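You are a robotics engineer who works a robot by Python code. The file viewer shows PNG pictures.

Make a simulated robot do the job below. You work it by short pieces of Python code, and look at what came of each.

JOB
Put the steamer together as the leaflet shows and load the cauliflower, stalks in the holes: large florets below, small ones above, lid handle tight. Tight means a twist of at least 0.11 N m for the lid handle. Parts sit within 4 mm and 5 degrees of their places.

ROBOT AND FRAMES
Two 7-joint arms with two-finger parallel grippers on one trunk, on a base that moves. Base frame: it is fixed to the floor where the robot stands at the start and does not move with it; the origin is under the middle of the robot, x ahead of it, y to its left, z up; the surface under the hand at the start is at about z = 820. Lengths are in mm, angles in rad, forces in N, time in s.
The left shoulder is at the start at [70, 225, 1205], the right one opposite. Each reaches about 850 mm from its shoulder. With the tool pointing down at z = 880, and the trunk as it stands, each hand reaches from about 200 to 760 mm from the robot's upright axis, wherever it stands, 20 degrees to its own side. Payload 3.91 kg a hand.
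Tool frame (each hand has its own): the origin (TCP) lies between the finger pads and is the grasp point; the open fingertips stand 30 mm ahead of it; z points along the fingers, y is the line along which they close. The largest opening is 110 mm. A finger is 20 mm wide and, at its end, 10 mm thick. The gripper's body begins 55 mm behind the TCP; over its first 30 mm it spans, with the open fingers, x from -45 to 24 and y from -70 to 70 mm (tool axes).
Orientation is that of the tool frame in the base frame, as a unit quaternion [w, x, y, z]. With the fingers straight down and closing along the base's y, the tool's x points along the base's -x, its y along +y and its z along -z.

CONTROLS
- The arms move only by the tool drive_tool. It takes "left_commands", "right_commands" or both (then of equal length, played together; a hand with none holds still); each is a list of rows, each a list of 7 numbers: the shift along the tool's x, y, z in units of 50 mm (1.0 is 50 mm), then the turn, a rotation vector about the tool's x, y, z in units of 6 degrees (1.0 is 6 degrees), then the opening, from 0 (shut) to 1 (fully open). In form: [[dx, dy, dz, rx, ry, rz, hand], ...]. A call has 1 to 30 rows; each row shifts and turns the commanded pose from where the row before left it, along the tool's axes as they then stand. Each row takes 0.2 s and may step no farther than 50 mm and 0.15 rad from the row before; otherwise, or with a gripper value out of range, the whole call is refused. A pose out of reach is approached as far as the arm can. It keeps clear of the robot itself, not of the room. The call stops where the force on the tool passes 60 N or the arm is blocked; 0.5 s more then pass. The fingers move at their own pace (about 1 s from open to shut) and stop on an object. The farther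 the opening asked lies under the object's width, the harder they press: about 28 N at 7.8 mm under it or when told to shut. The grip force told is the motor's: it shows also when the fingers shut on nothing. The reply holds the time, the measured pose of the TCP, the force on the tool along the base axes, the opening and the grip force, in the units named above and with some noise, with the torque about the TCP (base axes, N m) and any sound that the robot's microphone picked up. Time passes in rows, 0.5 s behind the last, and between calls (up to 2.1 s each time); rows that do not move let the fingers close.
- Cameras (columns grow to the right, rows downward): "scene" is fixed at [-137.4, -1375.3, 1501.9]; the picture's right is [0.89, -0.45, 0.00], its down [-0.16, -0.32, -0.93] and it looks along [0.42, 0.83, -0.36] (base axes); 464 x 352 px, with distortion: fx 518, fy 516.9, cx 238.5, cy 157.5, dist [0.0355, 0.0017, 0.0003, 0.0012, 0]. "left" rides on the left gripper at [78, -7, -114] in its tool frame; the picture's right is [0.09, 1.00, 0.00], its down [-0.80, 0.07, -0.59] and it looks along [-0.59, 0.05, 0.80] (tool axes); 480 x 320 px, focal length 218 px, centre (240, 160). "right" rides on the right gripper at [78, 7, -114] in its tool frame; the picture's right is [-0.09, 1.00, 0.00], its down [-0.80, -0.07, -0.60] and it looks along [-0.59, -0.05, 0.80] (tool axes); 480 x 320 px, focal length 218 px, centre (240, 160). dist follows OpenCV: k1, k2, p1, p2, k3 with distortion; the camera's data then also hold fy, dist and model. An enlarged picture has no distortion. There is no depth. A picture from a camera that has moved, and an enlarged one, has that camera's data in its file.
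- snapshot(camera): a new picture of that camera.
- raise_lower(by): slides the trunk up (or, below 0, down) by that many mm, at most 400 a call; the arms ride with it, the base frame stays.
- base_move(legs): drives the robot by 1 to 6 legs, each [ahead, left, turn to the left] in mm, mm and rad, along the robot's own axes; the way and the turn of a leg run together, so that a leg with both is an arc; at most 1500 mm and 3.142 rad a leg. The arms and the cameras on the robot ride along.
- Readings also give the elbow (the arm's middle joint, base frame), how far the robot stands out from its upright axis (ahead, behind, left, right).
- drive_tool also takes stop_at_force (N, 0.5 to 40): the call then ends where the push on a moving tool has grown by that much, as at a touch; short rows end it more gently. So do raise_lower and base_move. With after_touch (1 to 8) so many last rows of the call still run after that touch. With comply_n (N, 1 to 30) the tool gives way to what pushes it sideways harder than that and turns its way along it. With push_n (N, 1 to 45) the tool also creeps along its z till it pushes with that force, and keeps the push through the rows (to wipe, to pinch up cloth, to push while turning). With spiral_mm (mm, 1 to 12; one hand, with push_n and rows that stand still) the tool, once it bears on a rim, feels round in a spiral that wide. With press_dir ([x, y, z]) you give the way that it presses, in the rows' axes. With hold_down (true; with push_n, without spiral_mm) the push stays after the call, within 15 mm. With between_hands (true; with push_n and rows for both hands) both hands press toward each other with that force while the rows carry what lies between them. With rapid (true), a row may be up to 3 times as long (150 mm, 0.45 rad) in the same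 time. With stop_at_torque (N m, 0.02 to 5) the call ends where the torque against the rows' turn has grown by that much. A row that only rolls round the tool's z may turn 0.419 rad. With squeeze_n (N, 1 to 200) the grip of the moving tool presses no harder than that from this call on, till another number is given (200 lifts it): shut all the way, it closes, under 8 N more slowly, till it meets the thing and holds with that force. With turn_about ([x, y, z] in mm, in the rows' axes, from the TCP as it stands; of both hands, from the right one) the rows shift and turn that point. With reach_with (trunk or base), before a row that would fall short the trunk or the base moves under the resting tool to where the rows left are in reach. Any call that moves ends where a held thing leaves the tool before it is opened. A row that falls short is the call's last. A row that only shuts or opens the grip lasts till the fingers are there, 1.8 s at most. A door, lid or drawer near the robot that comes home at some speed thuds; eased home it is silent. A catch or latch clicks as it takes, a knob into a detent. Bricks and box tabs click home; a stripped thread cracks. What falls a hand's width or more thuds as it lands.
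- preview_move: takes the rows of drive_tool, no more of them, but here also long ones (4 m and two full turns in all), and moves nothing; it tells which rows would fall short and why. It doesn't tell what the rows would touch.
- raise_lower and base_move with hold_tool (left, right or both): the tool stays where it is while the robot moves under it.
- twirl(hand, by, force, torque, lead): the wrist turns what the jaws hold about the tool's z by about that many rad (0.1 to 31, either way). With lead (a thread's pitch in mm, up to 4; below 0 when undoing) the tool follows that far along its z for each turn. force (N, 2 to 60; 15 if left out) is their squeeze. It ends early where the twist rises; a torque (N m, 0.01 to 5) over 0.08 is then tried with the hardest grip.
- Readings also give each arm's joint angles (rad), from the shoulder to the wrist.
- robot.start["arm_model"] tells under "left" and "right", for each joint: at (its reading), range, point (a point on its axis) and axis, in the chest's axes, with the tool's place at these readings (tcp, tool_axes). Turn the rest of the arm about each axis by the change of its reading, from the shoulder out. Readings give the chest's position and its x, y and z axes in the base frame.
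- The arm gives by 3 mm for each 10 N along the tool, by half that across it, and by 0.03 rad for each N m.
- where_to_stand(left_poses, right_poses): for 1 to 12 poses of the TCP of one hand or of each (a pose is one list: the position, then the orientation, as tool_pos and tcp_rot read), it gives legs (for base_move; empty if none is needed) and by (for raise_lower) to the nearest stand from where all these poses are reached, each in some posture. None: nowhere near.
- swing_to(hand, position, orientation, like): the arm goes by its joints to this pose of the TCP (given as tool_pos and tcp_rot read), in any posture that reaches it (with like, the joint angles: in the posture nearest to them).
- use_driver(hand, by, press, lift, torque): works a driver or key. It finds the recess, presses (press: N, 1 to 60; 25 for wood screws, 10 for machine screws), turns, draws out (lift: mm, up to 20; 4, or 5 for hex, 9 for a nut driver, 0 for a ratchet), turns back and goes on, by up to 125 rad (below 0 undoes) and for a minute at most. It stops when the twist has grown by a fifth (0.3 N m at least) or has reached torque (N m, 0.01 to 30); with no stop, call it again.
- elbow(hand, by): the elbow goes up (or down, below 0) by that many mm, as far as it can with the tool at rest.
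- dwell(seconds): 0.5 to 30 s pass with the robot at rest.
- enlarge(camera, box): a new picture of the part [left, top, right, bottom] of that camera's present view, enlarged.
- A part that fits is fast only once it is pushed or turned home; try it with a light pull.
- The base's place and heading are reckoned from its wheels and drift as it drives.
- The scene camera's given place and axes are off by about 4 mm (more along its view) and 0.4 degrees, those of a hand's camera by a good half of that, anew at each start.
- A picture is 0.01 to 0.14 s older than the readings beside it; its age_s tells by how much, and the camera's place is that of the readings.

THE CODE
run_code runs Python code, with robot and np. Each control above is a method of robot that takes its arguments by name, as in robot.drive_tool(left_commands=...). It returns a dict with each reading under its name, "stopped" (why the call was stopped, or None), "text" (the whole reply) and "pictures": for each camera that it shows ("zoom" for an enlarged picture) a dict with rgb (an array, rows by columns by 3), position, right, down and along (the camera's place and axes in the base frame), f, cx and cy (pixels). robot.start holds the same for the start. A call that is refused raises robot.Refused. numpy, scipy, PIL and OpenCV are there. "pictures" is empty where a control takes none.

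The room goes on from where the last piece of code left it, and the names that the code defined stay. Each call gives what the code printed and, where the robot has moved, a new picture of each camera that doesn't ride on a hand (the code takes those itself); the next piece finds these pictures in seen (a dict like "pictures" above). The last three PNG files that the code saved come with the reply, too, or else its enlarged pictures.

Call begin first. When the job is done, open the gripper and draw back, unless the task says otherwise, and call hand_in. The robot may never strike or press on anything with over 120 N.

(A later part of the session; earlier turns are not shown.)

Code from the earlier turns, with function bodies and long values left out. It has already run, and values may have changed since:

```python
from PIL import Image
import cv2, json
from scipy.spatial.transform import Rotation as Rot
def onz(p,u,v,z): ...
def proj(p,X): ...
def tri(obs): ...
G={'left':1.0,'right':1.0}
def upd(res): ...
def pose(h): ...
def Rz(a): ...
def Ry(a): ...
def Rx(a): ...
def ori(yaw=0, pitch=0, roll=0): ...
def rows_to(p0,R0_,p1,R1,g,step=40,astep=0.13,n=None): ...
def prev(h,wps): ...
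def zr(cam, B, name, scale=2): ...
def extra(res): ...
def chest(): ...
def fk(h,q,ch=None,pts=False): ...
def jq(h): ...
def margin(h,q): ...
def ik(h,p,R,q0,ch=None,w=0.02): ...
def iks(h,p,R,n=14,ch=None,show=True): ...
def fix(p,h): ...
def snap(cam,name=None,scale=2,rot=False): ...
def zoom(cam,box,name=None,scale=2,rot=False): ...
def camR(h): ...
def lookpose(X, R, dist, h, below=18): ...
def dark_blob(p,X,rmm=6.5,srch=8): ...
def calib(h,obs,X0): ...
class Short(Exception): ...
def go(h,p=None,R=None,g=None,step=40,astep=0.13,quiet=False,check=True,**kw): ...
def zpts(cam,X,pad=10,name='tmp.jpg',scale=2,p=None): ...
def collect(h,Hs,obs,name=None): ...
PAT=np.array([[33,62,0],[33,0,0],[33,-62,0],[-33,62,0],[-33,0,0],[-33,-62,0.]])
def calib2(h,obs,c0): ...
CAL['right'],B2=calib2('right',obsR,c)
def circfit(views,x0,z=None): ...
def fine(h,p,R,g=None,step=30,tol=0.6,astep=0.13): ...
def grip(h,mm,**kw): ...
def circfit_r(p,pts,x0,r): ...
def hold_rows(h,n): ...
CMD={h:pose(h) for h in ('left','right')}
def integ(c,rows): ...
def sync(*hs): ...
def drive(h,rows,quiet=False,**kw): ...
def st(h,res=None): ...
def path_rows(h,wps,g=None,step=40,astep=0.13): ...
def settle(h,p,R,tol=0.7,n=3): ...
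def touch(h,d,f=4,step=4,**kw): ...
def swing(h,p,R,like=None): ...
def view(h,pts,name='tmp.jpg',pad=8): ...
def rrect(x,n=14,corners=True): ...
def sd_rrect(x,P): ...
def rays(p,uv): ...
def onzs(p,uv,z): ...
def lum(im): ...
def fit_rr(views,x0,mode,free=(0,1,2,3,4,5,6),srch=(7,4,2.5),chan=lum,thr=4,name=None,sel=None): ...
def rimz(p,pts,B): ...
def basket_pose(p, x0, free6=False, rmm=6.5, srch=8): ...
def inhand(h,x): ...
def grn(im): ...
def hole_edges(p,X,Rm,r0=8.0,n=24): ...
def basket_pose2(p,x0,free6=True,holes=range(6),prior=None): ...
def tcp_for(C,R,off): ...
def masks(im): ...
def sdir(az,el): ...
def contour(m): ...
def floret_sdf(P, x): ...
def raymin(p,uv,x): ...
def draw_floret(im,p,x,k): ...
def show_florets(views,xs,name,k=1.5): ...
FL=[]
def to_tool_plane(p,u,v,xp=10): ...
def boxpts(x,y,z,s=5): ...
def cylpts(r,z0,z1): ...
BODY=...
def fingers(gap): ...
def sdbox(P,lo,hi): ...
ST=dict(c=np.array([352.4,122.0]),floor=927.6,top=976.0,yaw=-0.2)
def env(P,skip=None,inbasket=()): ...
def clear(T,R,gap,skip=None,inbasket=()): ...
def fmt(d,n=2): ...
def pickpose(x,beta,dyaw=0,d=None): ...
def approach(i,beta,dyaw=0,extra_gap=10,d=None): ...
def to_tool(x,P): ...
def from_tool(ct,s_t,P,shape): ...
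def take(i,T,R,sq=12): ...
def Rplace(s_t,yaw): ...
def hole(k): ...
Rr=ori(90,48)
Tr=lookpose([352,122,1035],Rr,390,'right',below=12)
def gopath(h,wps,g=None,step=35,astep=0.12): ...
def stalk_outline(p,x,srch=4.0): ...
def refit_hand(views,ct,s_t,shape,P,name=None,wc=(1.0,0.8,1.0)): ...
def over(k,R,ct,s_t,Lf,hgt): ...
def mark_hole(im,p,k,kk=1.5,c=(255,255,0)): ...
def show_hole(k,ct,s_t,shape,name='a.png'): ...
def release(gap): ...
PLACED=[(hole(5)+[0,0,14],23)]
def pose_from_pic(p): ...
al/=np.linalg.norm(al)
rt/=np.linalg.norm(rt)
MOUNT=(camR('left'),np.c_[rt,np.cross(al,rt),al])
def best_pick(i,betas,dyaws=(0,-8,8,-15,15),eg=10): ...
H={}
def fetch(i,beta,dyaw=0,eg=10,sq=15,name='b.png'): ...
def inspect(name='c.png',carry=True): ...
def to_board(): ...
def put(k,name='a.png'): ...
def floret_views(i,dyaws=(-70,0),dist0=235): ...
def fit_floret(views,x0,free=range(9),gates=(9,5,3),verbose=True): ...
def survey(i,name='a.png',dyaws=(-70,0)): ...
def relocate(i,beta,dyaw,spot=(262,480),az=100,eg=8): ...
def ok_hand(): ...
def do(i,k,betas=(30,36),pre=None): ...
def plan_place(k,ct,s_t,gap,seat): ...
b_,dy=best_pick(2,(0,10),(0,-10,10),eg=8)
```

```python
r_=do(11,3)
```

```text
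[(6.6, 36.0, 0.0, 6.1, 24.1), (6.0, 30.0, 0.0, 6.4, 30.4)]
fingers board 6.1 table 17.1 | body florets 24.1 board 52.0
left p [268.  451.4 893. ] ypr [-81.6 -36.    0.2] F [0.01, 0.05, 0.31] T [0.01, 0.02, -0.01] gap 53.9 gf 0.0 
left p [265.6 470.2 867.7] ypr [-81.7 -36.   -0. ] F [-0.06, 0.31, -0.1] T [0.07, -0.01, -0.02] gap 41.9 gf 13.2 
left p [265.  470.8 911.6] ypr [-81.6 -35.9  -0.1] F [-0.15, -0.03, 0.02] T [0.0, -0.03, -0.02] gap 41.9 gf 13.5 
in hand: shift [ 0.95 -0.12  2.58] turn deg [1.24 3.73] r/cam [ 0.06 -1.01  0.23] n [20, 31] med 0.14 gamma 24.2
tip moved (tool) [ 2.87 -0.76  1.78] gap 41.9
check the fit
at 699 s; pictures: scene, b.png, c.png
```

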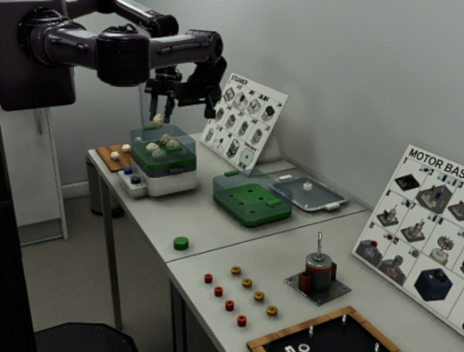

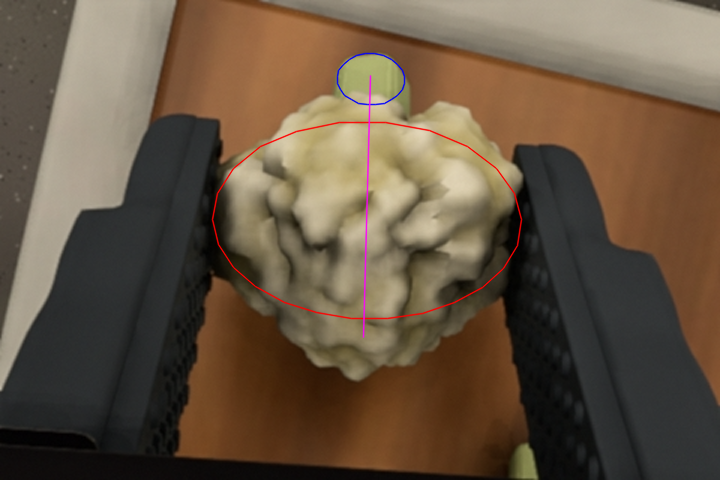

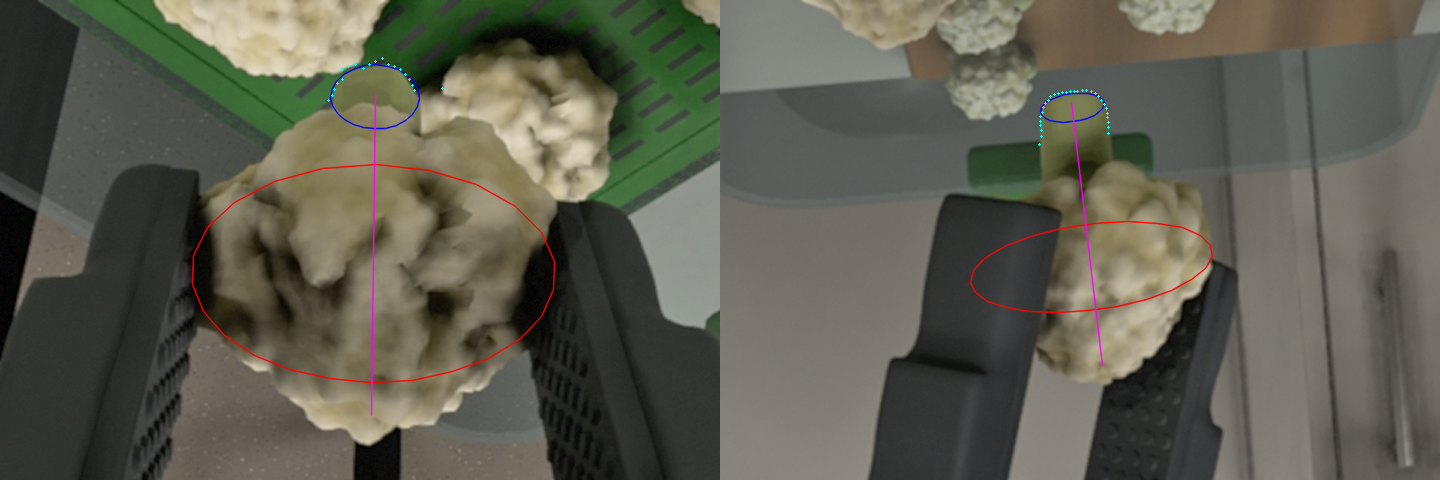

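```python
r_=put(3)
```

```text
(5.8, 140, 'floor 6.2 wall 8.2 placed 8.3', 'wall 29.3 placed 31.9')
err [-4.09 -0.4   1.98 -2.93 -0.8   2.17 -1.93 -0.45  1.86]
  >> ["stopped in row 16 (left hand): the force on the tool changed by as much as was asked; the commanded pose now lies on the row's line, as far along as the tool got"]
left p [324.1 178.6 965.3] ypr [140.   24.2   1.2] F [-0.1, 1.2, 0.4] T [0.01, -0.05, 0.01] gap 41.9 gf 13.1 STOP
tip depth [ -1.03  -0.15 -16.24] finger clr floor 3.2 placed 7.8
at 715 s; pictures: scene, a.png
```

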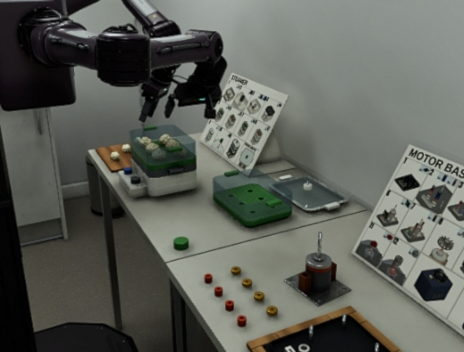

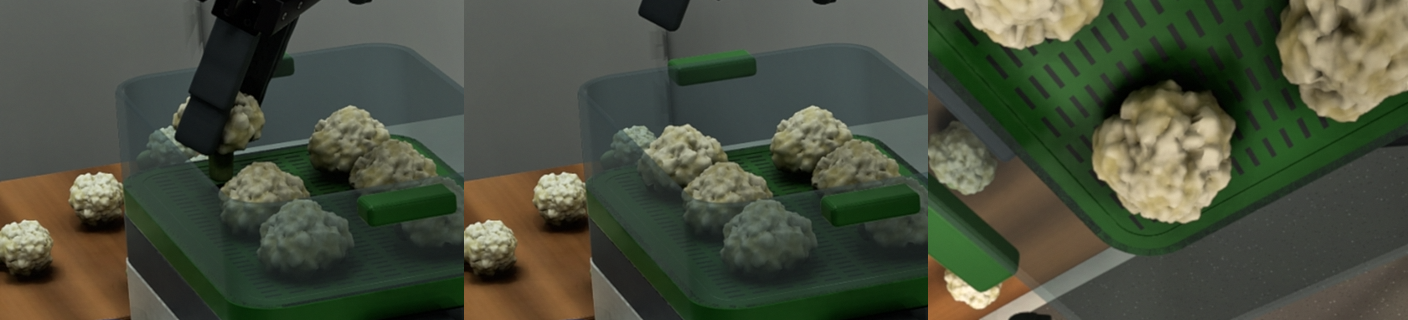

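```python
def check_basket(r,hz,name):
    ims=[]
    for T,R in (([325,122,ST['top']+105],ori(180,-8)),([352,150,ST['top']+110],ori(270,-8))):
        go('left',T,R,g=1.0,quiet=True); v=view('left',[hole(j)+[0,0,12] for j in range(6)],pad=24)
        im=cv2.resize(v['rgb'],None,fx=1.5,fy=1.5,interpolation=cv2.INTER_CUBIC); th=np.linspace(0,2*np.pi,33)
        for j in range(6):
            cv2.polylines(im,[(proj(v,hole(j)+np.c_[r*np.cos(th),r*np.sin(th),0*th+hz])*1.5).astype(np.int32)],False,(255,0,0),1,cv2.LINE_AA)
        ims.append(im)
    Image.fromarray(np.hstack(ims)).save(name)
go('left',[330,170,1085],ori(160,0),quiet=True)
check_basket(23,12,'a.png')
go('left',[330,340,1090],ori(270,0),quiet=True)
zs=zpts('scene',[hole(j)+[0,0,14] for j in range(6)],14,'b.png')
zr_=zpts('right',[hole(j)+[0,0,14] for j in range(6)],14,'c.png')
```

```text
at 723 s; pictures: scene, a.png, b.png, c.png
```

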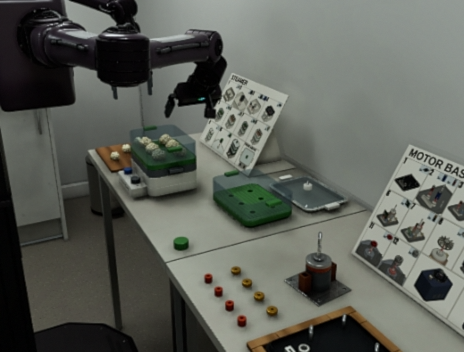

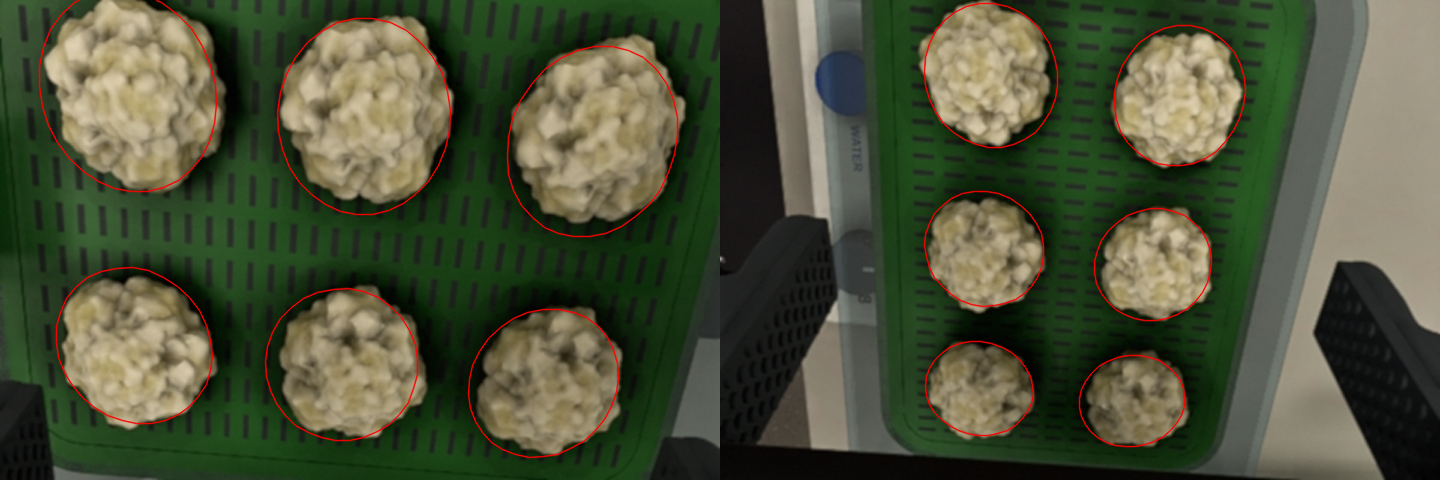

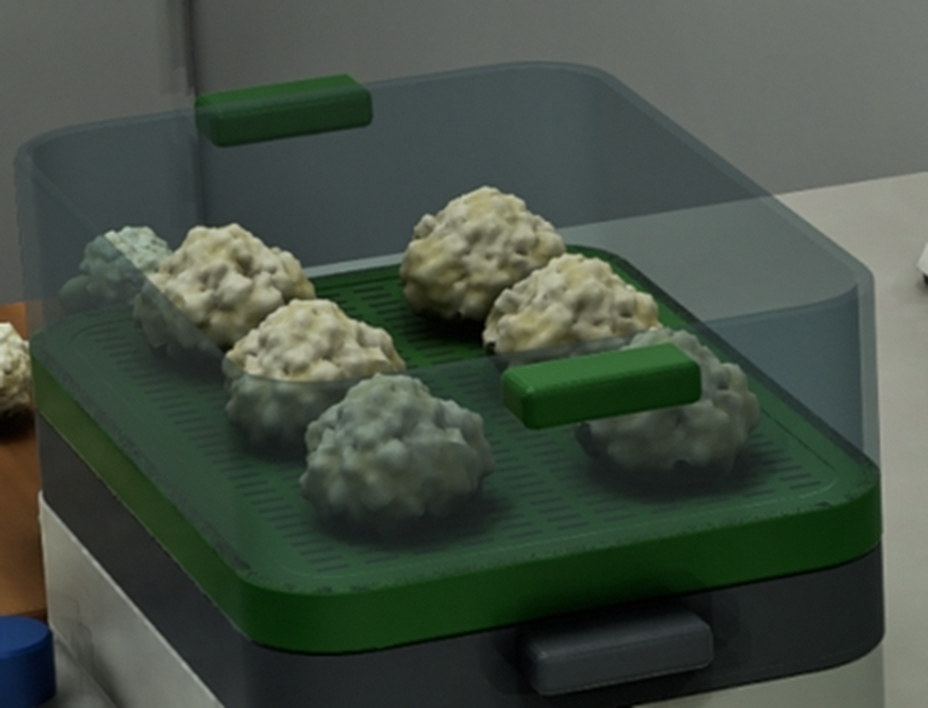

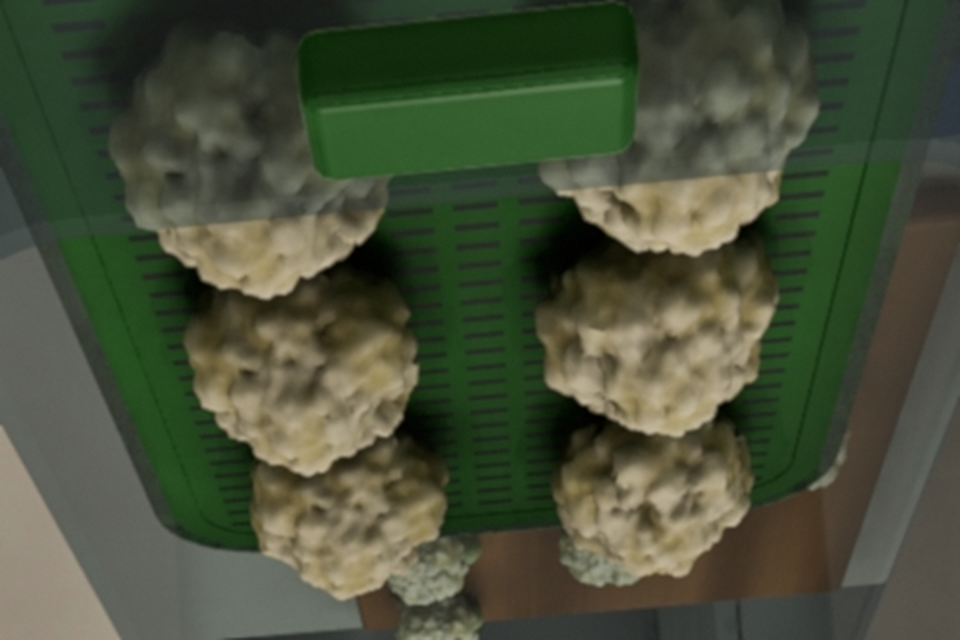

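```python
go('left',[330,430,1080],ori(260,0),quiet=True)
go('right',[352,-60,1140],ori(90,10),quiet=True)
TB1=[[270,10,930],[270,235,930],[435,10,930],[435,235,930]]
go('right',[352,95,1125],ori(90,-8),quiet=True); w1=view('right',TB1)
go('right',[335,121,1110],ori(180,-8),quiet=True); w2=view('right',TB1)
for w in (w1,w2): fit_rr([w],[351,121,930,0,77,107,21],'down',free=(0,1,3,4,5),chan=grn,thr=8)
XL=fit_rr([w1,w2],[351,121,930,0,77,107,21],'down',free=(0,1,3,4,5),chan=grn,thr=8,name='a.png')
go('right',[400,-100,1090],ori(120),quiet=True)
go('right',[500,-185,985],ori(92),quiet=True)
v=view('right',B2[:3]+PAT,pad=18); xb2=basket_pose2(v,B2,False)
fit_rr([v],[xb2[0],xb2[1],844,xb2[3],77,107,21],'down',free=(0,1,3,4,5),chan=grn,thr=8);
```

```text
rr [351.98 122.8  930.    -0.15  76.34 108.04  21.  ] n [57] med 0.18
rr [349.81 120.34 930.    -0.19  78.   106.41  21.  ] n [66] med 0.18
rr [351.75 120.62 930.    -0.18  76.35 106.14  21.  ] n [52, 66] med 0.3
basket [ 514.53 -176.48  844.95    2.28    0.      0.      7.89] holes [0, 1, 2, 3, 4, 5] med 0.11
rr [ 536.39 -717.    844.      2.3    76.39  648.4    21.  ] n [5] med 0.06
at 737 s; pictures: scene, a.png
```

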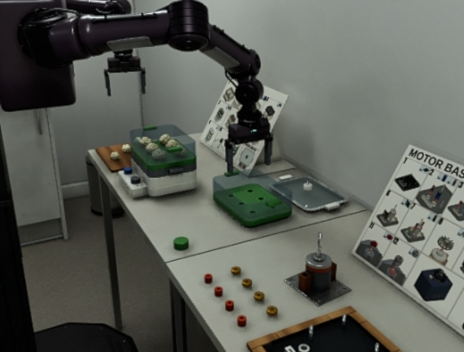

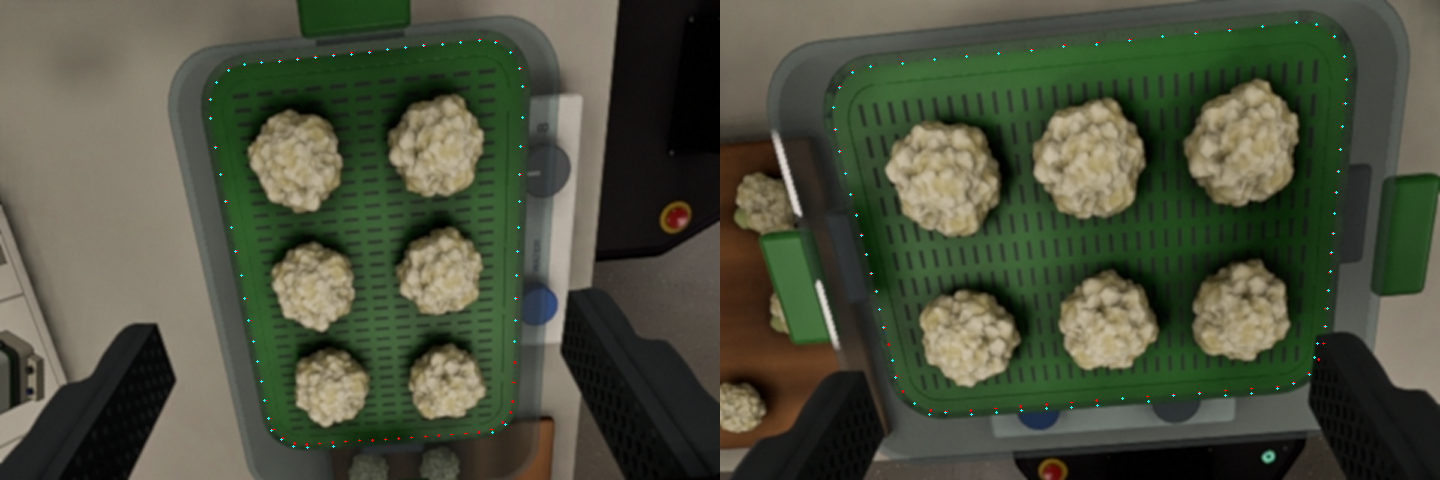

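```python
R=ori(92.3); W=xb2[:3]+Rz(xb2[3])@np.array([-78.2,0,0]); print(W)
go('right',[W[0],W[1],945],R,g=30/110,quiet=True)
fine('right',[W[0],W[1],928],R,step=10,tol=1.2)
go('right',[W[0],W[1],890],R,step=10,quiet=True)
fine('right',[W[0],W[1],878.5],R,step=6,tol=1.2)
grip('right',0); pg=pose('right')
go('right',[W[0],W[1],900],R,step=5)
upd(robot.dwell(seconds=0.5)); st('right')
hs=[1,2,4,5]
zz=zpts('right',xb2[:3]+[0,0,20]+PAT[hs],18,'a.png')
x1=basket_pose2(zz,xb2+[0,0,20,0,0,0],holes=hs); off,Rrel=inhand('right',x1); print(off)
```

```text
[ 436.39 -179.59  844.95]
right p [ 436.6 -180.2  928.3] ypr [92.3  0.1  0.1] F [-0.13, 0.14, -0.11] T [0.03, 0.03, 0.03] gap 30.3 gf 0.0 
right p [ 436.7 -179.1  878.2] ypr [92.3 -0.2 -0.2] F [0.04, 0.21, -0.3] T [0.0, 0.0, 0.01] gap 30.3 gf 0.0 
right p [ 437.1 -179.1  878.3] ypr [92.3 -0.2 -0.1] F [0.11, -0.07, 0.17] T [0.04, 0.08, 0.03] gap 3.6 gf 27.8 
right p [ 437.1 -179.3  899.5] ypr [92.3 -0.2  0. ] F [0.2, 0.6, -1.4] T [-0.05, 0.17, -0.03] gap 3.5 gf 27.8 
right p [ 437.1 -179.3  899.1] ypr [92.3 -0.2  0.2] F [0.32, -0.18, -2.12] T [0.0, 0.16, -0.02] gap 3.5 gf 27.5 
basket [ 514.62 -178.06  863.73    2.11    0.14    0.12    8.22] holes [1, 2, 4, 5] med 0.08
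[  1.73 -77.61  35.15]
at 748 s; pictures: scene, a.png
```

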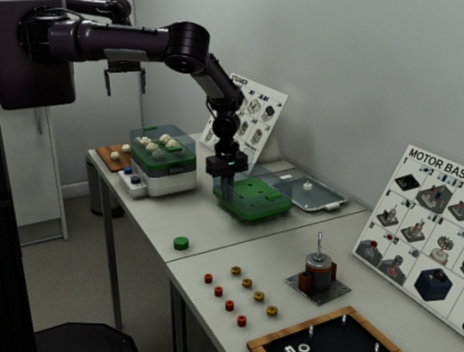

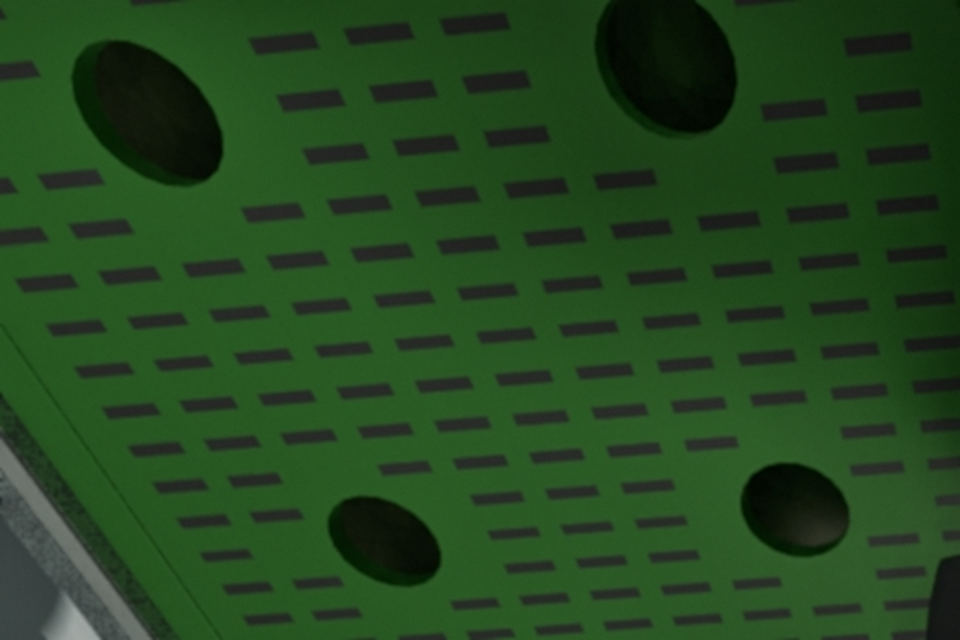

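```python
alr=al*[1,-1,1]; rtr=rt*[-1,1,1]; MOUNTS={'left':MOUNT,'right':(camR('right'),np.c_[rtr,np.cross(alr,rtr),alr])}
def pose_from_pic(p):
    M=MOUNTS[p['hand']]; o,C=p['raw']; R=C@M[1].T; return o-R@M[0],R
def inhand_pic(z,x):
    pp,RR=pose_from_pic(z); return RR.T@(x[:3]-pp), RR.T@Rz(x[3])@Ry(x[4])@Rx(x[5])
off,Rrel=inhand_pic(zz,x1); print(off, Rot.from_matrix(ori(90)@Rrel).as_euler('ZYX',degrees=True))
R=ori(89.9); T=tcp_for([351.7,121.0,1012],R,off); print(T)
wps=[([425,-180,1075],None),([T[0],T[1],1075],R)]
prev('right',wps+[(T,R)])
gopath('right',wps,step=22)
fine('right',T,R,step=8,tol=1.0)
pp,RR=pose('right'); g0=pp+RR@off
zz=zpts('right',g0+PAT[hs],18)
x1=basket_pose2(zz,list(g0)+[0],holes=hs); print(inhand_pic(zz,x1)[0])
zs=zpts('scene',[[270,12,960],[432,12,960],[270,232,1020]],6,'b.png')
```

```text
[  0.15 -78.11  33.86] [-0.17 -0.01  0.63]
[ 273.59  121.28 1045.86]
every row is in reach
right p [ 273.6  121.8 1046.3] ypr [89.8  0.1  0.2] F [-0.04, -0.01, -2.16] T [0.0, 0.13, -0.02] gap 3.5 gf 28.2 
basket [ 352.06  120.08 1011.56   -0.33    0.49    0.55    8.31] holes [1, 2, 4, 5] med 0.11
[  0.23 -78.13  33.96]
at 758 s; pictures: scene, b.png
```

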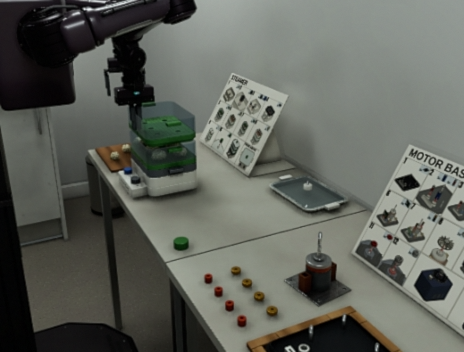

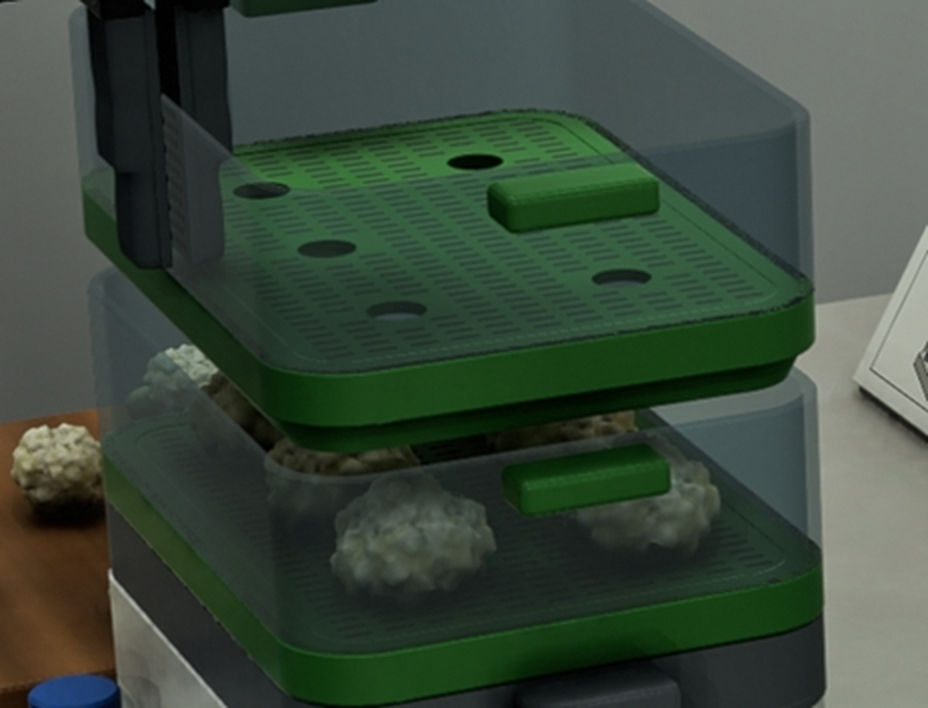

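```python
touch('right',[0,0.3,-26],5,1.5)
pp,RR=pose('right'); g0=pp+RR@off
zz=zpts('right',g0+PAT[hs],18)
x1=basket_pose2(zz,list(g0)+[0],holes=hs); print(inhand_pic(zz,x1)[0])
zs=zpts('scene',[[270,12,960],[432,12,960],[270,232,1020]],6,'b.png')
```

```text
>> ["stopped in row 14 (right hand): the force on the tool changed by as much as was asked; the commanded pose now lies on the row's line, as far along as the tool got"]
right p [ 273.3  121.1 1031.4] ypr [89.7 -0.2 -0. ] F [-1.0, -0.4, -1.0] T [-0.15, 0.05, 0.03] gap 3.5 gf 28.1 STOP
basket [353.06 119.98 995.63  -0.38   0.05   0.22   8.23] holes [1, 2, 4, 5] med 0.07
[  0.23 -78.11  33.75]
at 761 s; pictures: scene, b.png
```

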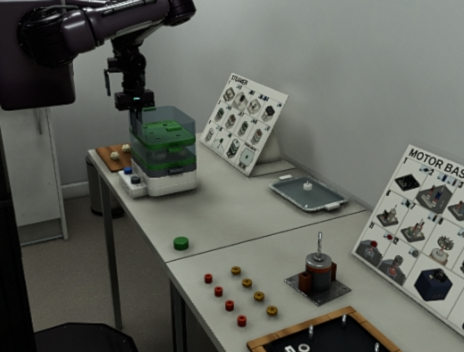

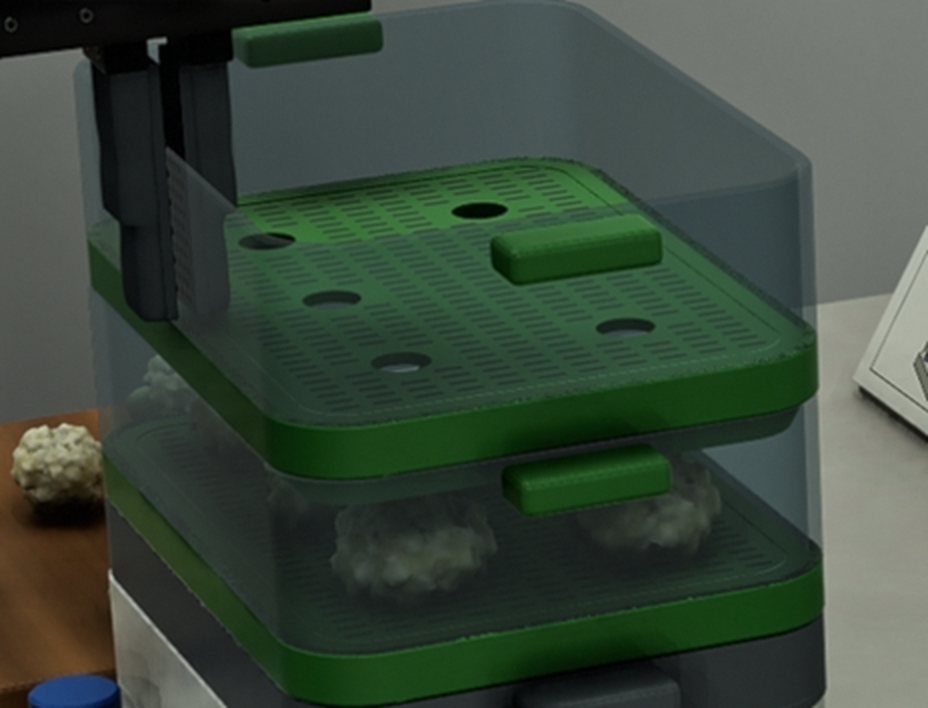

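```python
grip('right',26); sync('right')
p,R=pose('right'); go('right',[p[0],p[1],1125],R,step=20,quiet=True)
go('right',[330,-120,1150],ori(90,15),g=1.0,quiet=True)
upd(robot.raise_lower(by=50)); upd(robot.dwell(seconds=0.5)); sync()
ST.update(floor=996.0,top=1044.0); PLACED=[]
Tr2=Tr+[0,0,66]; go('right',Tr2,Rr,quiet=True)
xs=[]
go('left',[340,330,1140],ori(270),g=1.0,quiet=True)
for T,R in (([351,140,1135],ori(270)),([335,125,1130],ori(225)),([345,135,1125],ori(310))):
    go('left',T,R,quiet=True); v=view('left',np.array([351.5,122,995])+PAT,pad=15); xs.append(basket_pose2(v,[352,121.5,994.5,0],False))
print(np.mean(xs,0))
go('left',[340,340,1140],ori(270),quiet=True)
v=view('right',[hole(j) for j in (0,1,3,4)],'a.png',pad=8); xr=basket_pose2(v,[351.8,121.5,996,0],False,holes=[0,1,3,4])
```

```text
right p [ 274.   121.5 1031.3] ypr [89.7  0.1  0.2] F [-0.21, -0.05, -0.01] T [0.03, 0.01, 0.01] gap 26.0 gf 0.0 
basket [352.55 121.31 994.     0.19  -0.     0.     8.1 ] holes [0, 1, 2, 3, 4, 5] med 0.1
basket [352.28 121.04 994.64   0.14  -0.    -0.     8.02] holes [1, 2, 3, 4, 5] med 0.1
basket [352.1  120.07 993.98   0.13  -0.     0.     8.07] holes [0, 1, 2, 3, 4, 5] med 0.13
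[352.31 120.81 994.2    0.15  -0.    -0.  ]
basket [351.96 120.16 997.13  -0.47   0.     0.     8.17] holes [0, 1, 3, 4] med 0.13
at 781 s; pictures: scene, a.png
```

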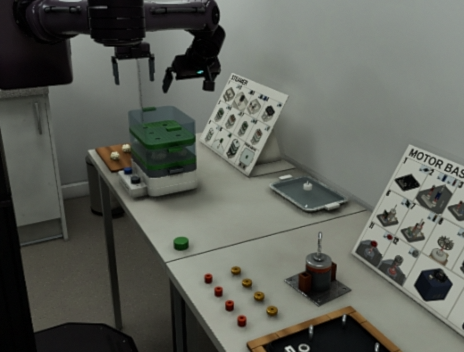

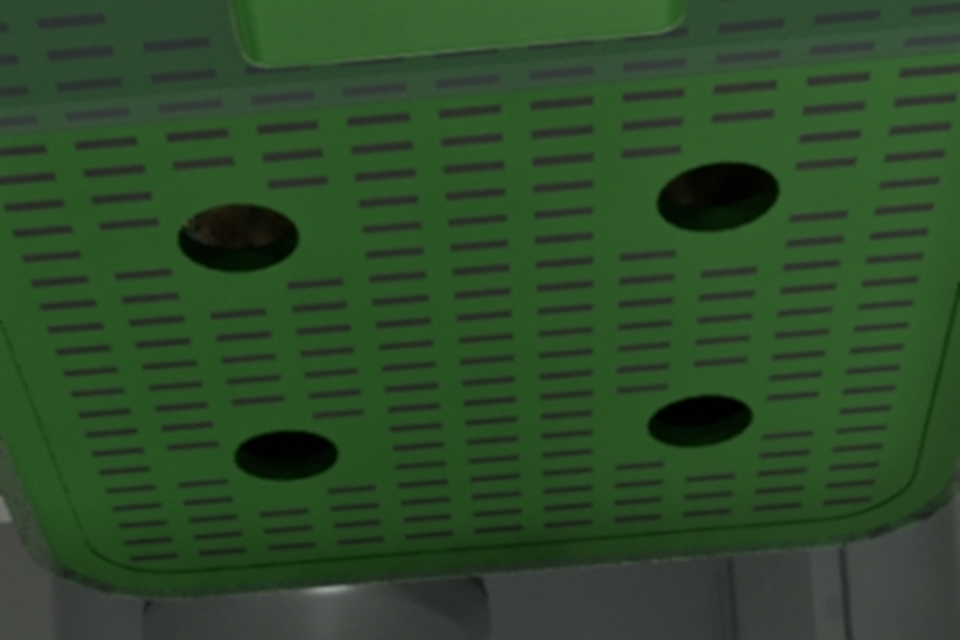

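```python
ST.update(c=np.array([352.3,120.8]),yaw=0.1); ROFF=np.array([1.0,0.8,-0.5])
def path_clear(T,R,gap):
    p0,R0_=CMD['left']; rv=Rot.from_matrix(R0_.T@R).as_rotvec(); m=99
    P=np.vstack([BODY,fingers(gap)[::3]])
    for t in np.linspace(0,1,9):
        Q=p0+(np.array(T)-p0)*t+P@(R0_@Rot.from_rotvec(rv*t).as_matrix()).T
        d=env(Q,-1); m=min(m,d['wall'],d['tab'],d['floor'])
    return m
def sgo(T,R,g=None,**kw):
    m=path_clear(T,R,110*max(G['left'],g or 0)); assert m>9, 'path clearance %.1f'%m
    go('left',T,R,g=g,quiet=True,**kw)
def floret_views(i,dyaws=(-70,0),dist0=235):
    x=FL[i]; vs=[]
    for dy in dyaws:
        base=(x[3]+180)%360; R=ori(np.clip(base+dy,130,340),0 if x[1]>345 else 10); dist=dist0
        while True:
            T=lookpose(x[:3],R,dist,'left',below=19); f,b=clear(T,R,G['left']*110,-1)
            if min(f.values())>18 and min(b.values())>18 and path_clear(T,R,G['left']*110)>12: break
            dist+=15; assert dist<420
        sgo(T,R); vs.append(view('left',[x[:3]+sdir(x[3],x[4])*6],pad=(36 if x[5]>19 else 31)*235/dist))
    return vs
def approach(i,beta,dyaw=0,extra_gap=10,d=None):
    x=FL[i]; T,R=pickpose(x,beta,dyaw,d); gap=2*x[5]+extra_gap
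    f,b=clear(T,R,gap,i); print('fingers',fmt(f),'| body',fmt(b)); assert min(b.values())>7
    sgo(T-R[:,2]*45+[0,0,33],R,g=gap/110)
    assert path_clear(T-R[:,2]*32,R,gap)>7
    fine('left',T-R[:,2]*32,R,step=15,tol=1.3)
    return T,R
go('left',[330,420,1010],ori(260,0),g=0.45,quiet=True)
survey(0,'a.png')
for i in (0,1,5,10,3,7):
    print(i); best_pick(i,(-10,0,10,20,30,36),(0,),eg=10)
```

```text
[377.96 490.28 847.28 126.03  28.02  16.09  13.92  27.56   5.56] [(34, 104), (32, 79)] 0.45
0
[(6.59, 36.0, 0.0, 3.0, 22.9), (6.0, 30.0, 0.0, 3.4, 28.2), (5.0, 20.0, 0.0, 4.4, 37.1)]
1
[(6.52, 36.0, 0.0, 2.9, 33.8), (6.0, 30.0, 0.0, 3.3, 40.9), (5.0, 20.0, 0.0, 4.3, 52.8)]
5
[(4.82, 30.0, 0.0, 1.8, 9.7), (4.81, 20.0, 0.0, 2.8, 38.6), (4.0, 10.0, 0.0, 4.1, 46.0)]
10
[(4.1, 20.0, 0.0, 2.1, 16.4), (4.0, 10.0, 0.0, 3.4, 48.9), (3.0, 0.0, 0.0, 5.0, 48.7)]
3
[(2.0, -10.0, 0.0, 7.6, 15.0), (-3.08, 0.0, 0.0, 7.7, 1.9), (-13.42, 10.0, 0.0, 7.7, -9.4)]
7
[(3.0, 0.0, 0.0, 8.8, 11.4), (2.0, -10.0, 0.0, 7.2, 25.1), (-12.13, 10.0, 0.0, 7.2, -8.1)]
at 789 s; pictures: scene, a.png
```

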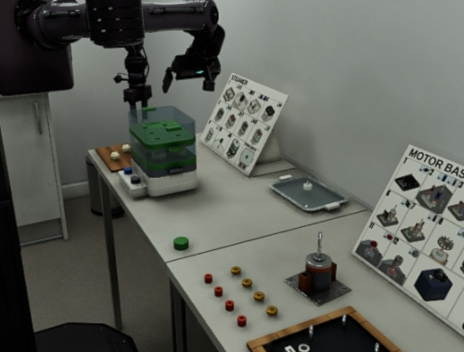

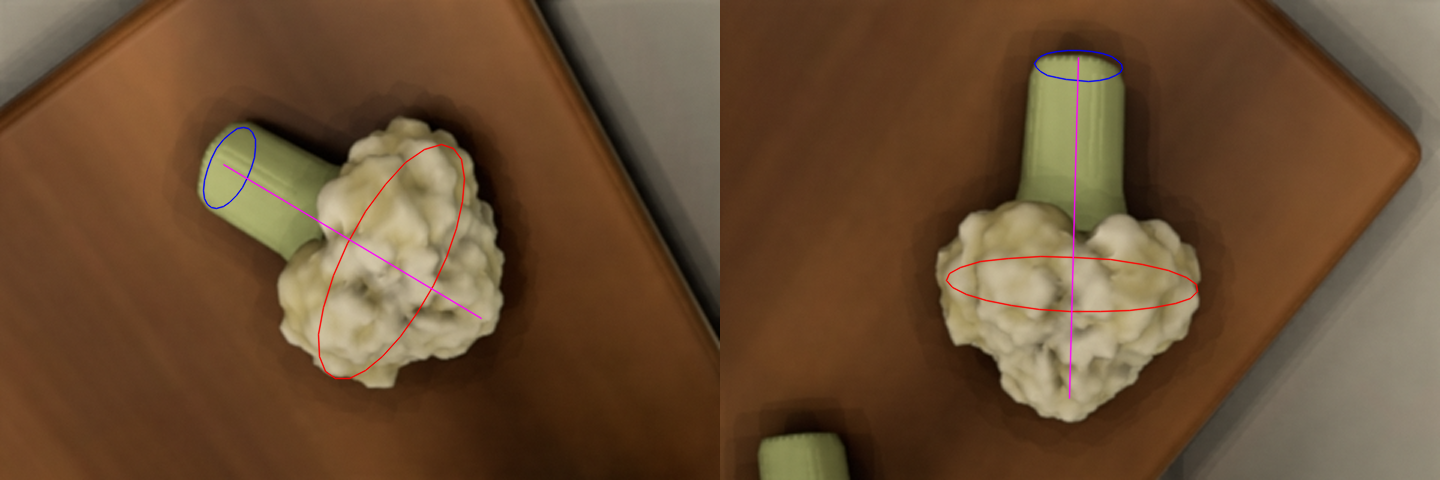

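```python
fetch(0,35,0,sq=16); inspect()
```

```text
fingers board 3.0 florets 13.2 | body florets 23.8 board 50.4
left p [396.3 466.9 890.5] ypr [-53.7 -35.   -0.2] F [-0.21, 0.12, 0.09] T [-0.02, 0.0, 0.02] gap 41.8 gf 0.0 
left p [384.4 481.3 866.9] ypr [-53.7 -34.8  -0.1] F [-0.19, 0.28, 0.08] T [0.0, -0.02, -0.01] gap 30.1 gf 16.4 
left p [384.2 480.2 910.5] ypr [-53.7 -34.8  -0.1] F [0.17, -0.07, -0.09] T [0.02, 0.0, -0.01] gap 30.1 gf 16.8 
in hand: shift [ 0.48  0.04 -0.04] turn deg [0.72 9.21] r/cam [0.07 1.84 0.03] n [31, 31] med 0.11 gamma 36.4
tip moved (tool) [ 4.24 -0.25 -2.37] gap 30.1
at 804 s; pictures: scene, b.png, c.png
```

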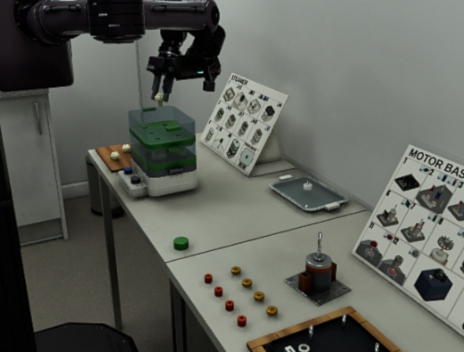

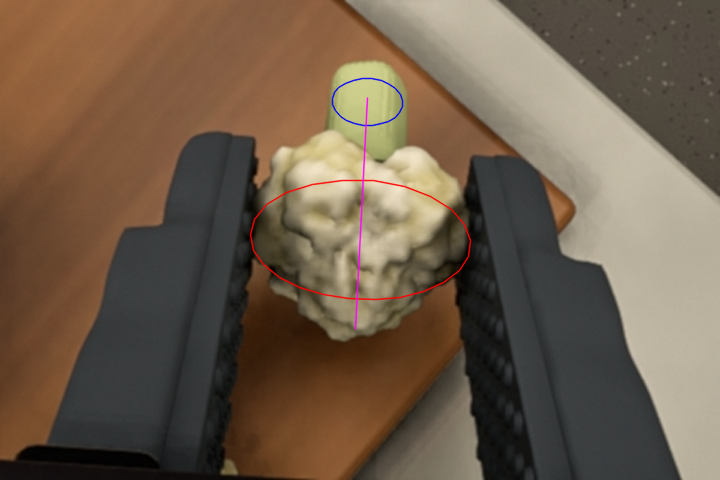

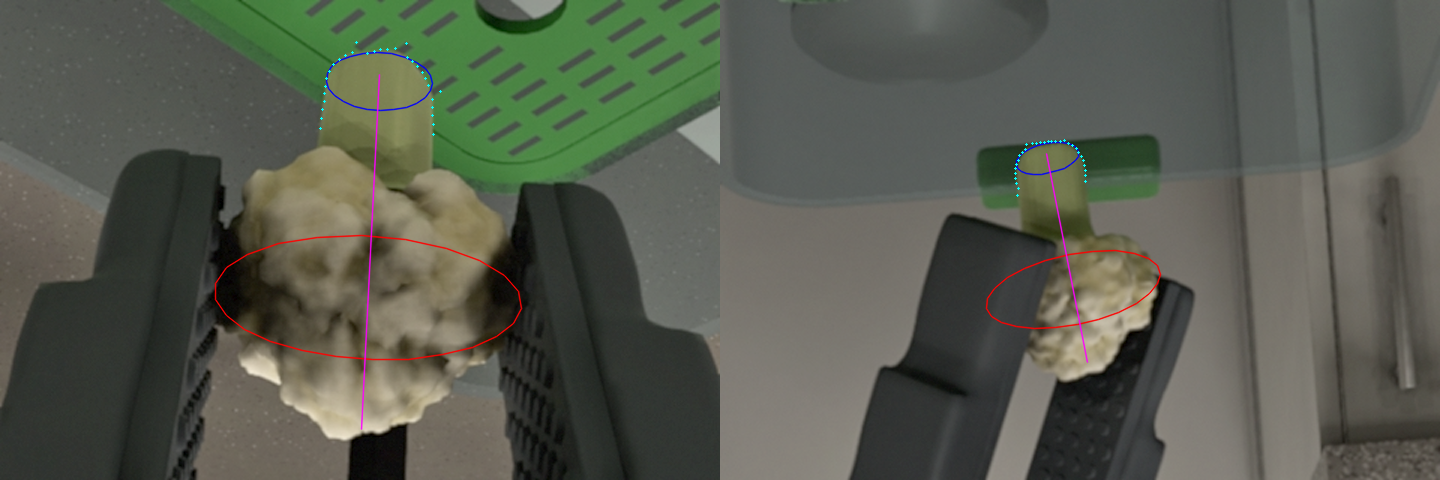

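```python
_ct=H['ct'].copy(); H['ct']=_ct+[2.0,0,-1.5]; inspect(carry=False)
```

```text
in hand: shift [ 0.78 -0.01  0.06] turn deg [0.6  1.98] r/cam [0.05 2.16 0.14] n [31, 31] med 0.11 gamma 29.2
tip moved (tool) [ 1.62 -0.27 -0.39] gap 30.1
at 805 s; pictures: scene, c.png
```

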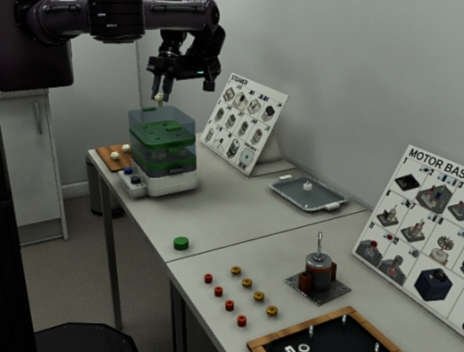

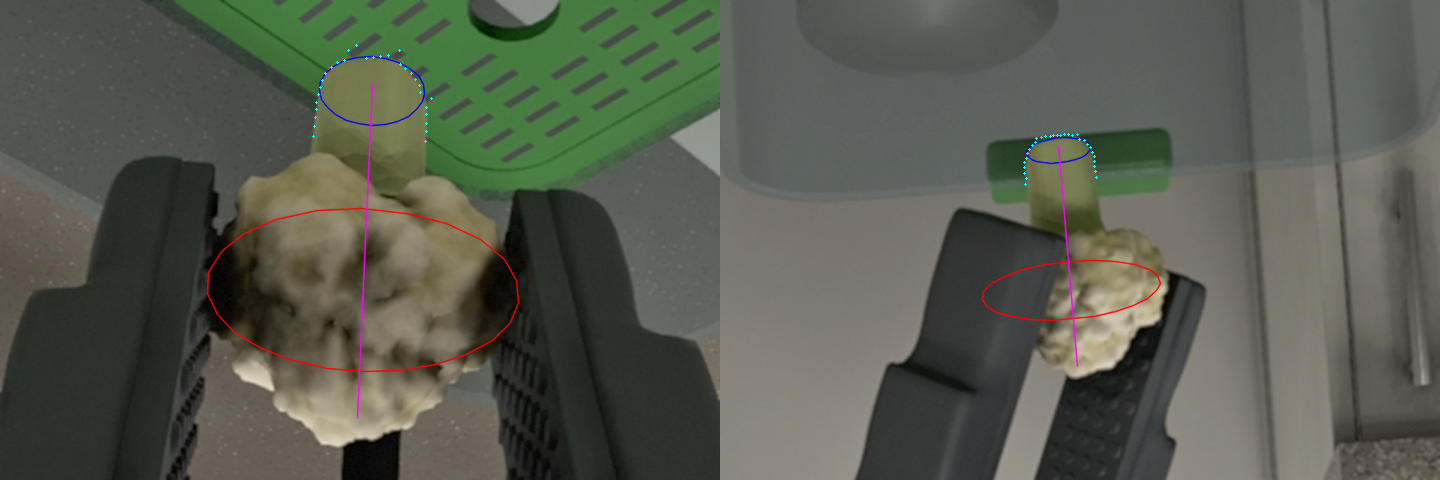

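```python
r_=put(5)
```

```text
(7.0, 240, 'floor 2.0 wall 10.6 tab 21.3', 'wall 15.2 tab 40.2')
err [-0.27 -1.08  1.75 -0.04 -0.52  2.24  0.36 -0.42  3.34]
  >> ["stopped in row 16 (left hand): the force on the tool changed by as much as was asked; the commanded pose now lies on the row's line, as far along as the tool got"]
left p [ 323.1   68.1 1028.3] ypr [-120.1   29.4    0. ] F [0.3, 0.8, 0.7] T [0.01, 0.0, 0.0] gap 30.1 gf 16.3 STOP
tip depth [ -1.34   0.88 -13.86] finger clr floor 1.2 wall 13.3
at 818 s; pictures: scene, a.png
```

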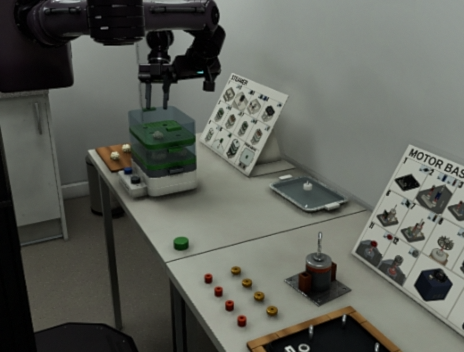

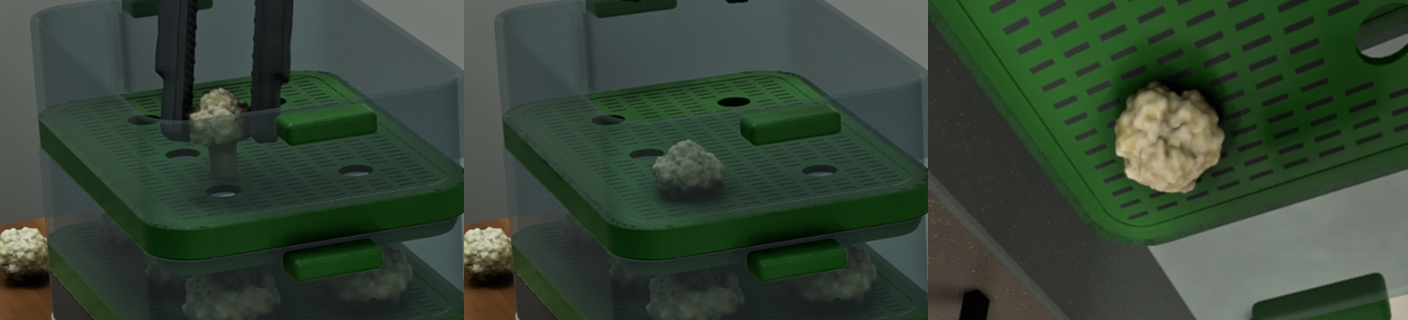

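```python
c_=fit_floret.__code__
fit_floret.__code__=c_.replace(co_consts=tuple(849.0 if (isinstance(v,float) and v==847.3) else v for v in c_.co_consts))
def do(i,k,betas=(30,35)):
    b_,dy=best_pick(i,betas,(0,)); fetch(i,b_,dy,sq=16); inspect()
    if ok_hand(): return put(k)
    print('check the fit'); return False
to_board(); survey(1,None)
r_=do(1,2)
```

```text
[378.42 430.7  848.67 135.87  28.49  16.    13.69  27.65   5.41] [(32, 105), (45, 68)] 0.45
[(6.5, 35.0, 0.0, 4.4, 35.4), (6.0, 30.0, 0.0, 4.8, 41.2)]
fingers board 4.4 florets 15.2 | body florets 35.4 board 51.8
left p [399.3 410.4 891.8] ypr [-44.4 -34.9   0.1] F [-0.47, -0.17, 0.19] T [0.03, -0.02, -0.04] gap 42.4 gf 0.0 
left p [385.2 425.  865.9] ypr [-44.4 -35.1   0.1] F [0.09, 0.02, 0.18] T [0.02, 0.01, -0.01] gap 30.1 gf 14.0 
left p [386.5 423.6 911.4] ypr [-44.4 -34.8   0.1] F [-0.29, -0.39, -0.07] T [0.0, -0.02, -0.02] gap 30.2 gf 16.7 
in hand: shift [0.05 0.01 0.41] turn deg [ 0.16 -1.09] r/cam [0.09 0.46 1.7 ] n [29, 31] med 0.13 gamma 25.3
tip moved (tool) [-0.42 -0.05  0.64] gap 30.2
(6.64, 270, 'floor -0.4 wall 9.0 placed 19.4', 'wall 14.0 tab 41.5')
err [-0.92 -2.48  0.74 -2.62 -1.78  0.44 -2.02 -1.18  1.04]
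  >> ["stopped in row 15 (left hand): the force on the tool changed by as much as was asked; the commanded pose now lies on the row's line, as far along as the tool got"]
left p [ 387.2   71.2 1028.1] ypr [-90.   25.6   0.6] F [-0.9, 0.0, -1.1] T [0.0, 0.02, -0.03] gap 30.2 gf 16.7 STOP
tip depth [  2.04   1.38 -12.07] finger clr floor 0.5 wall 11.5
at 859 s; pictures: scene, b.png, c.png, a.png
```

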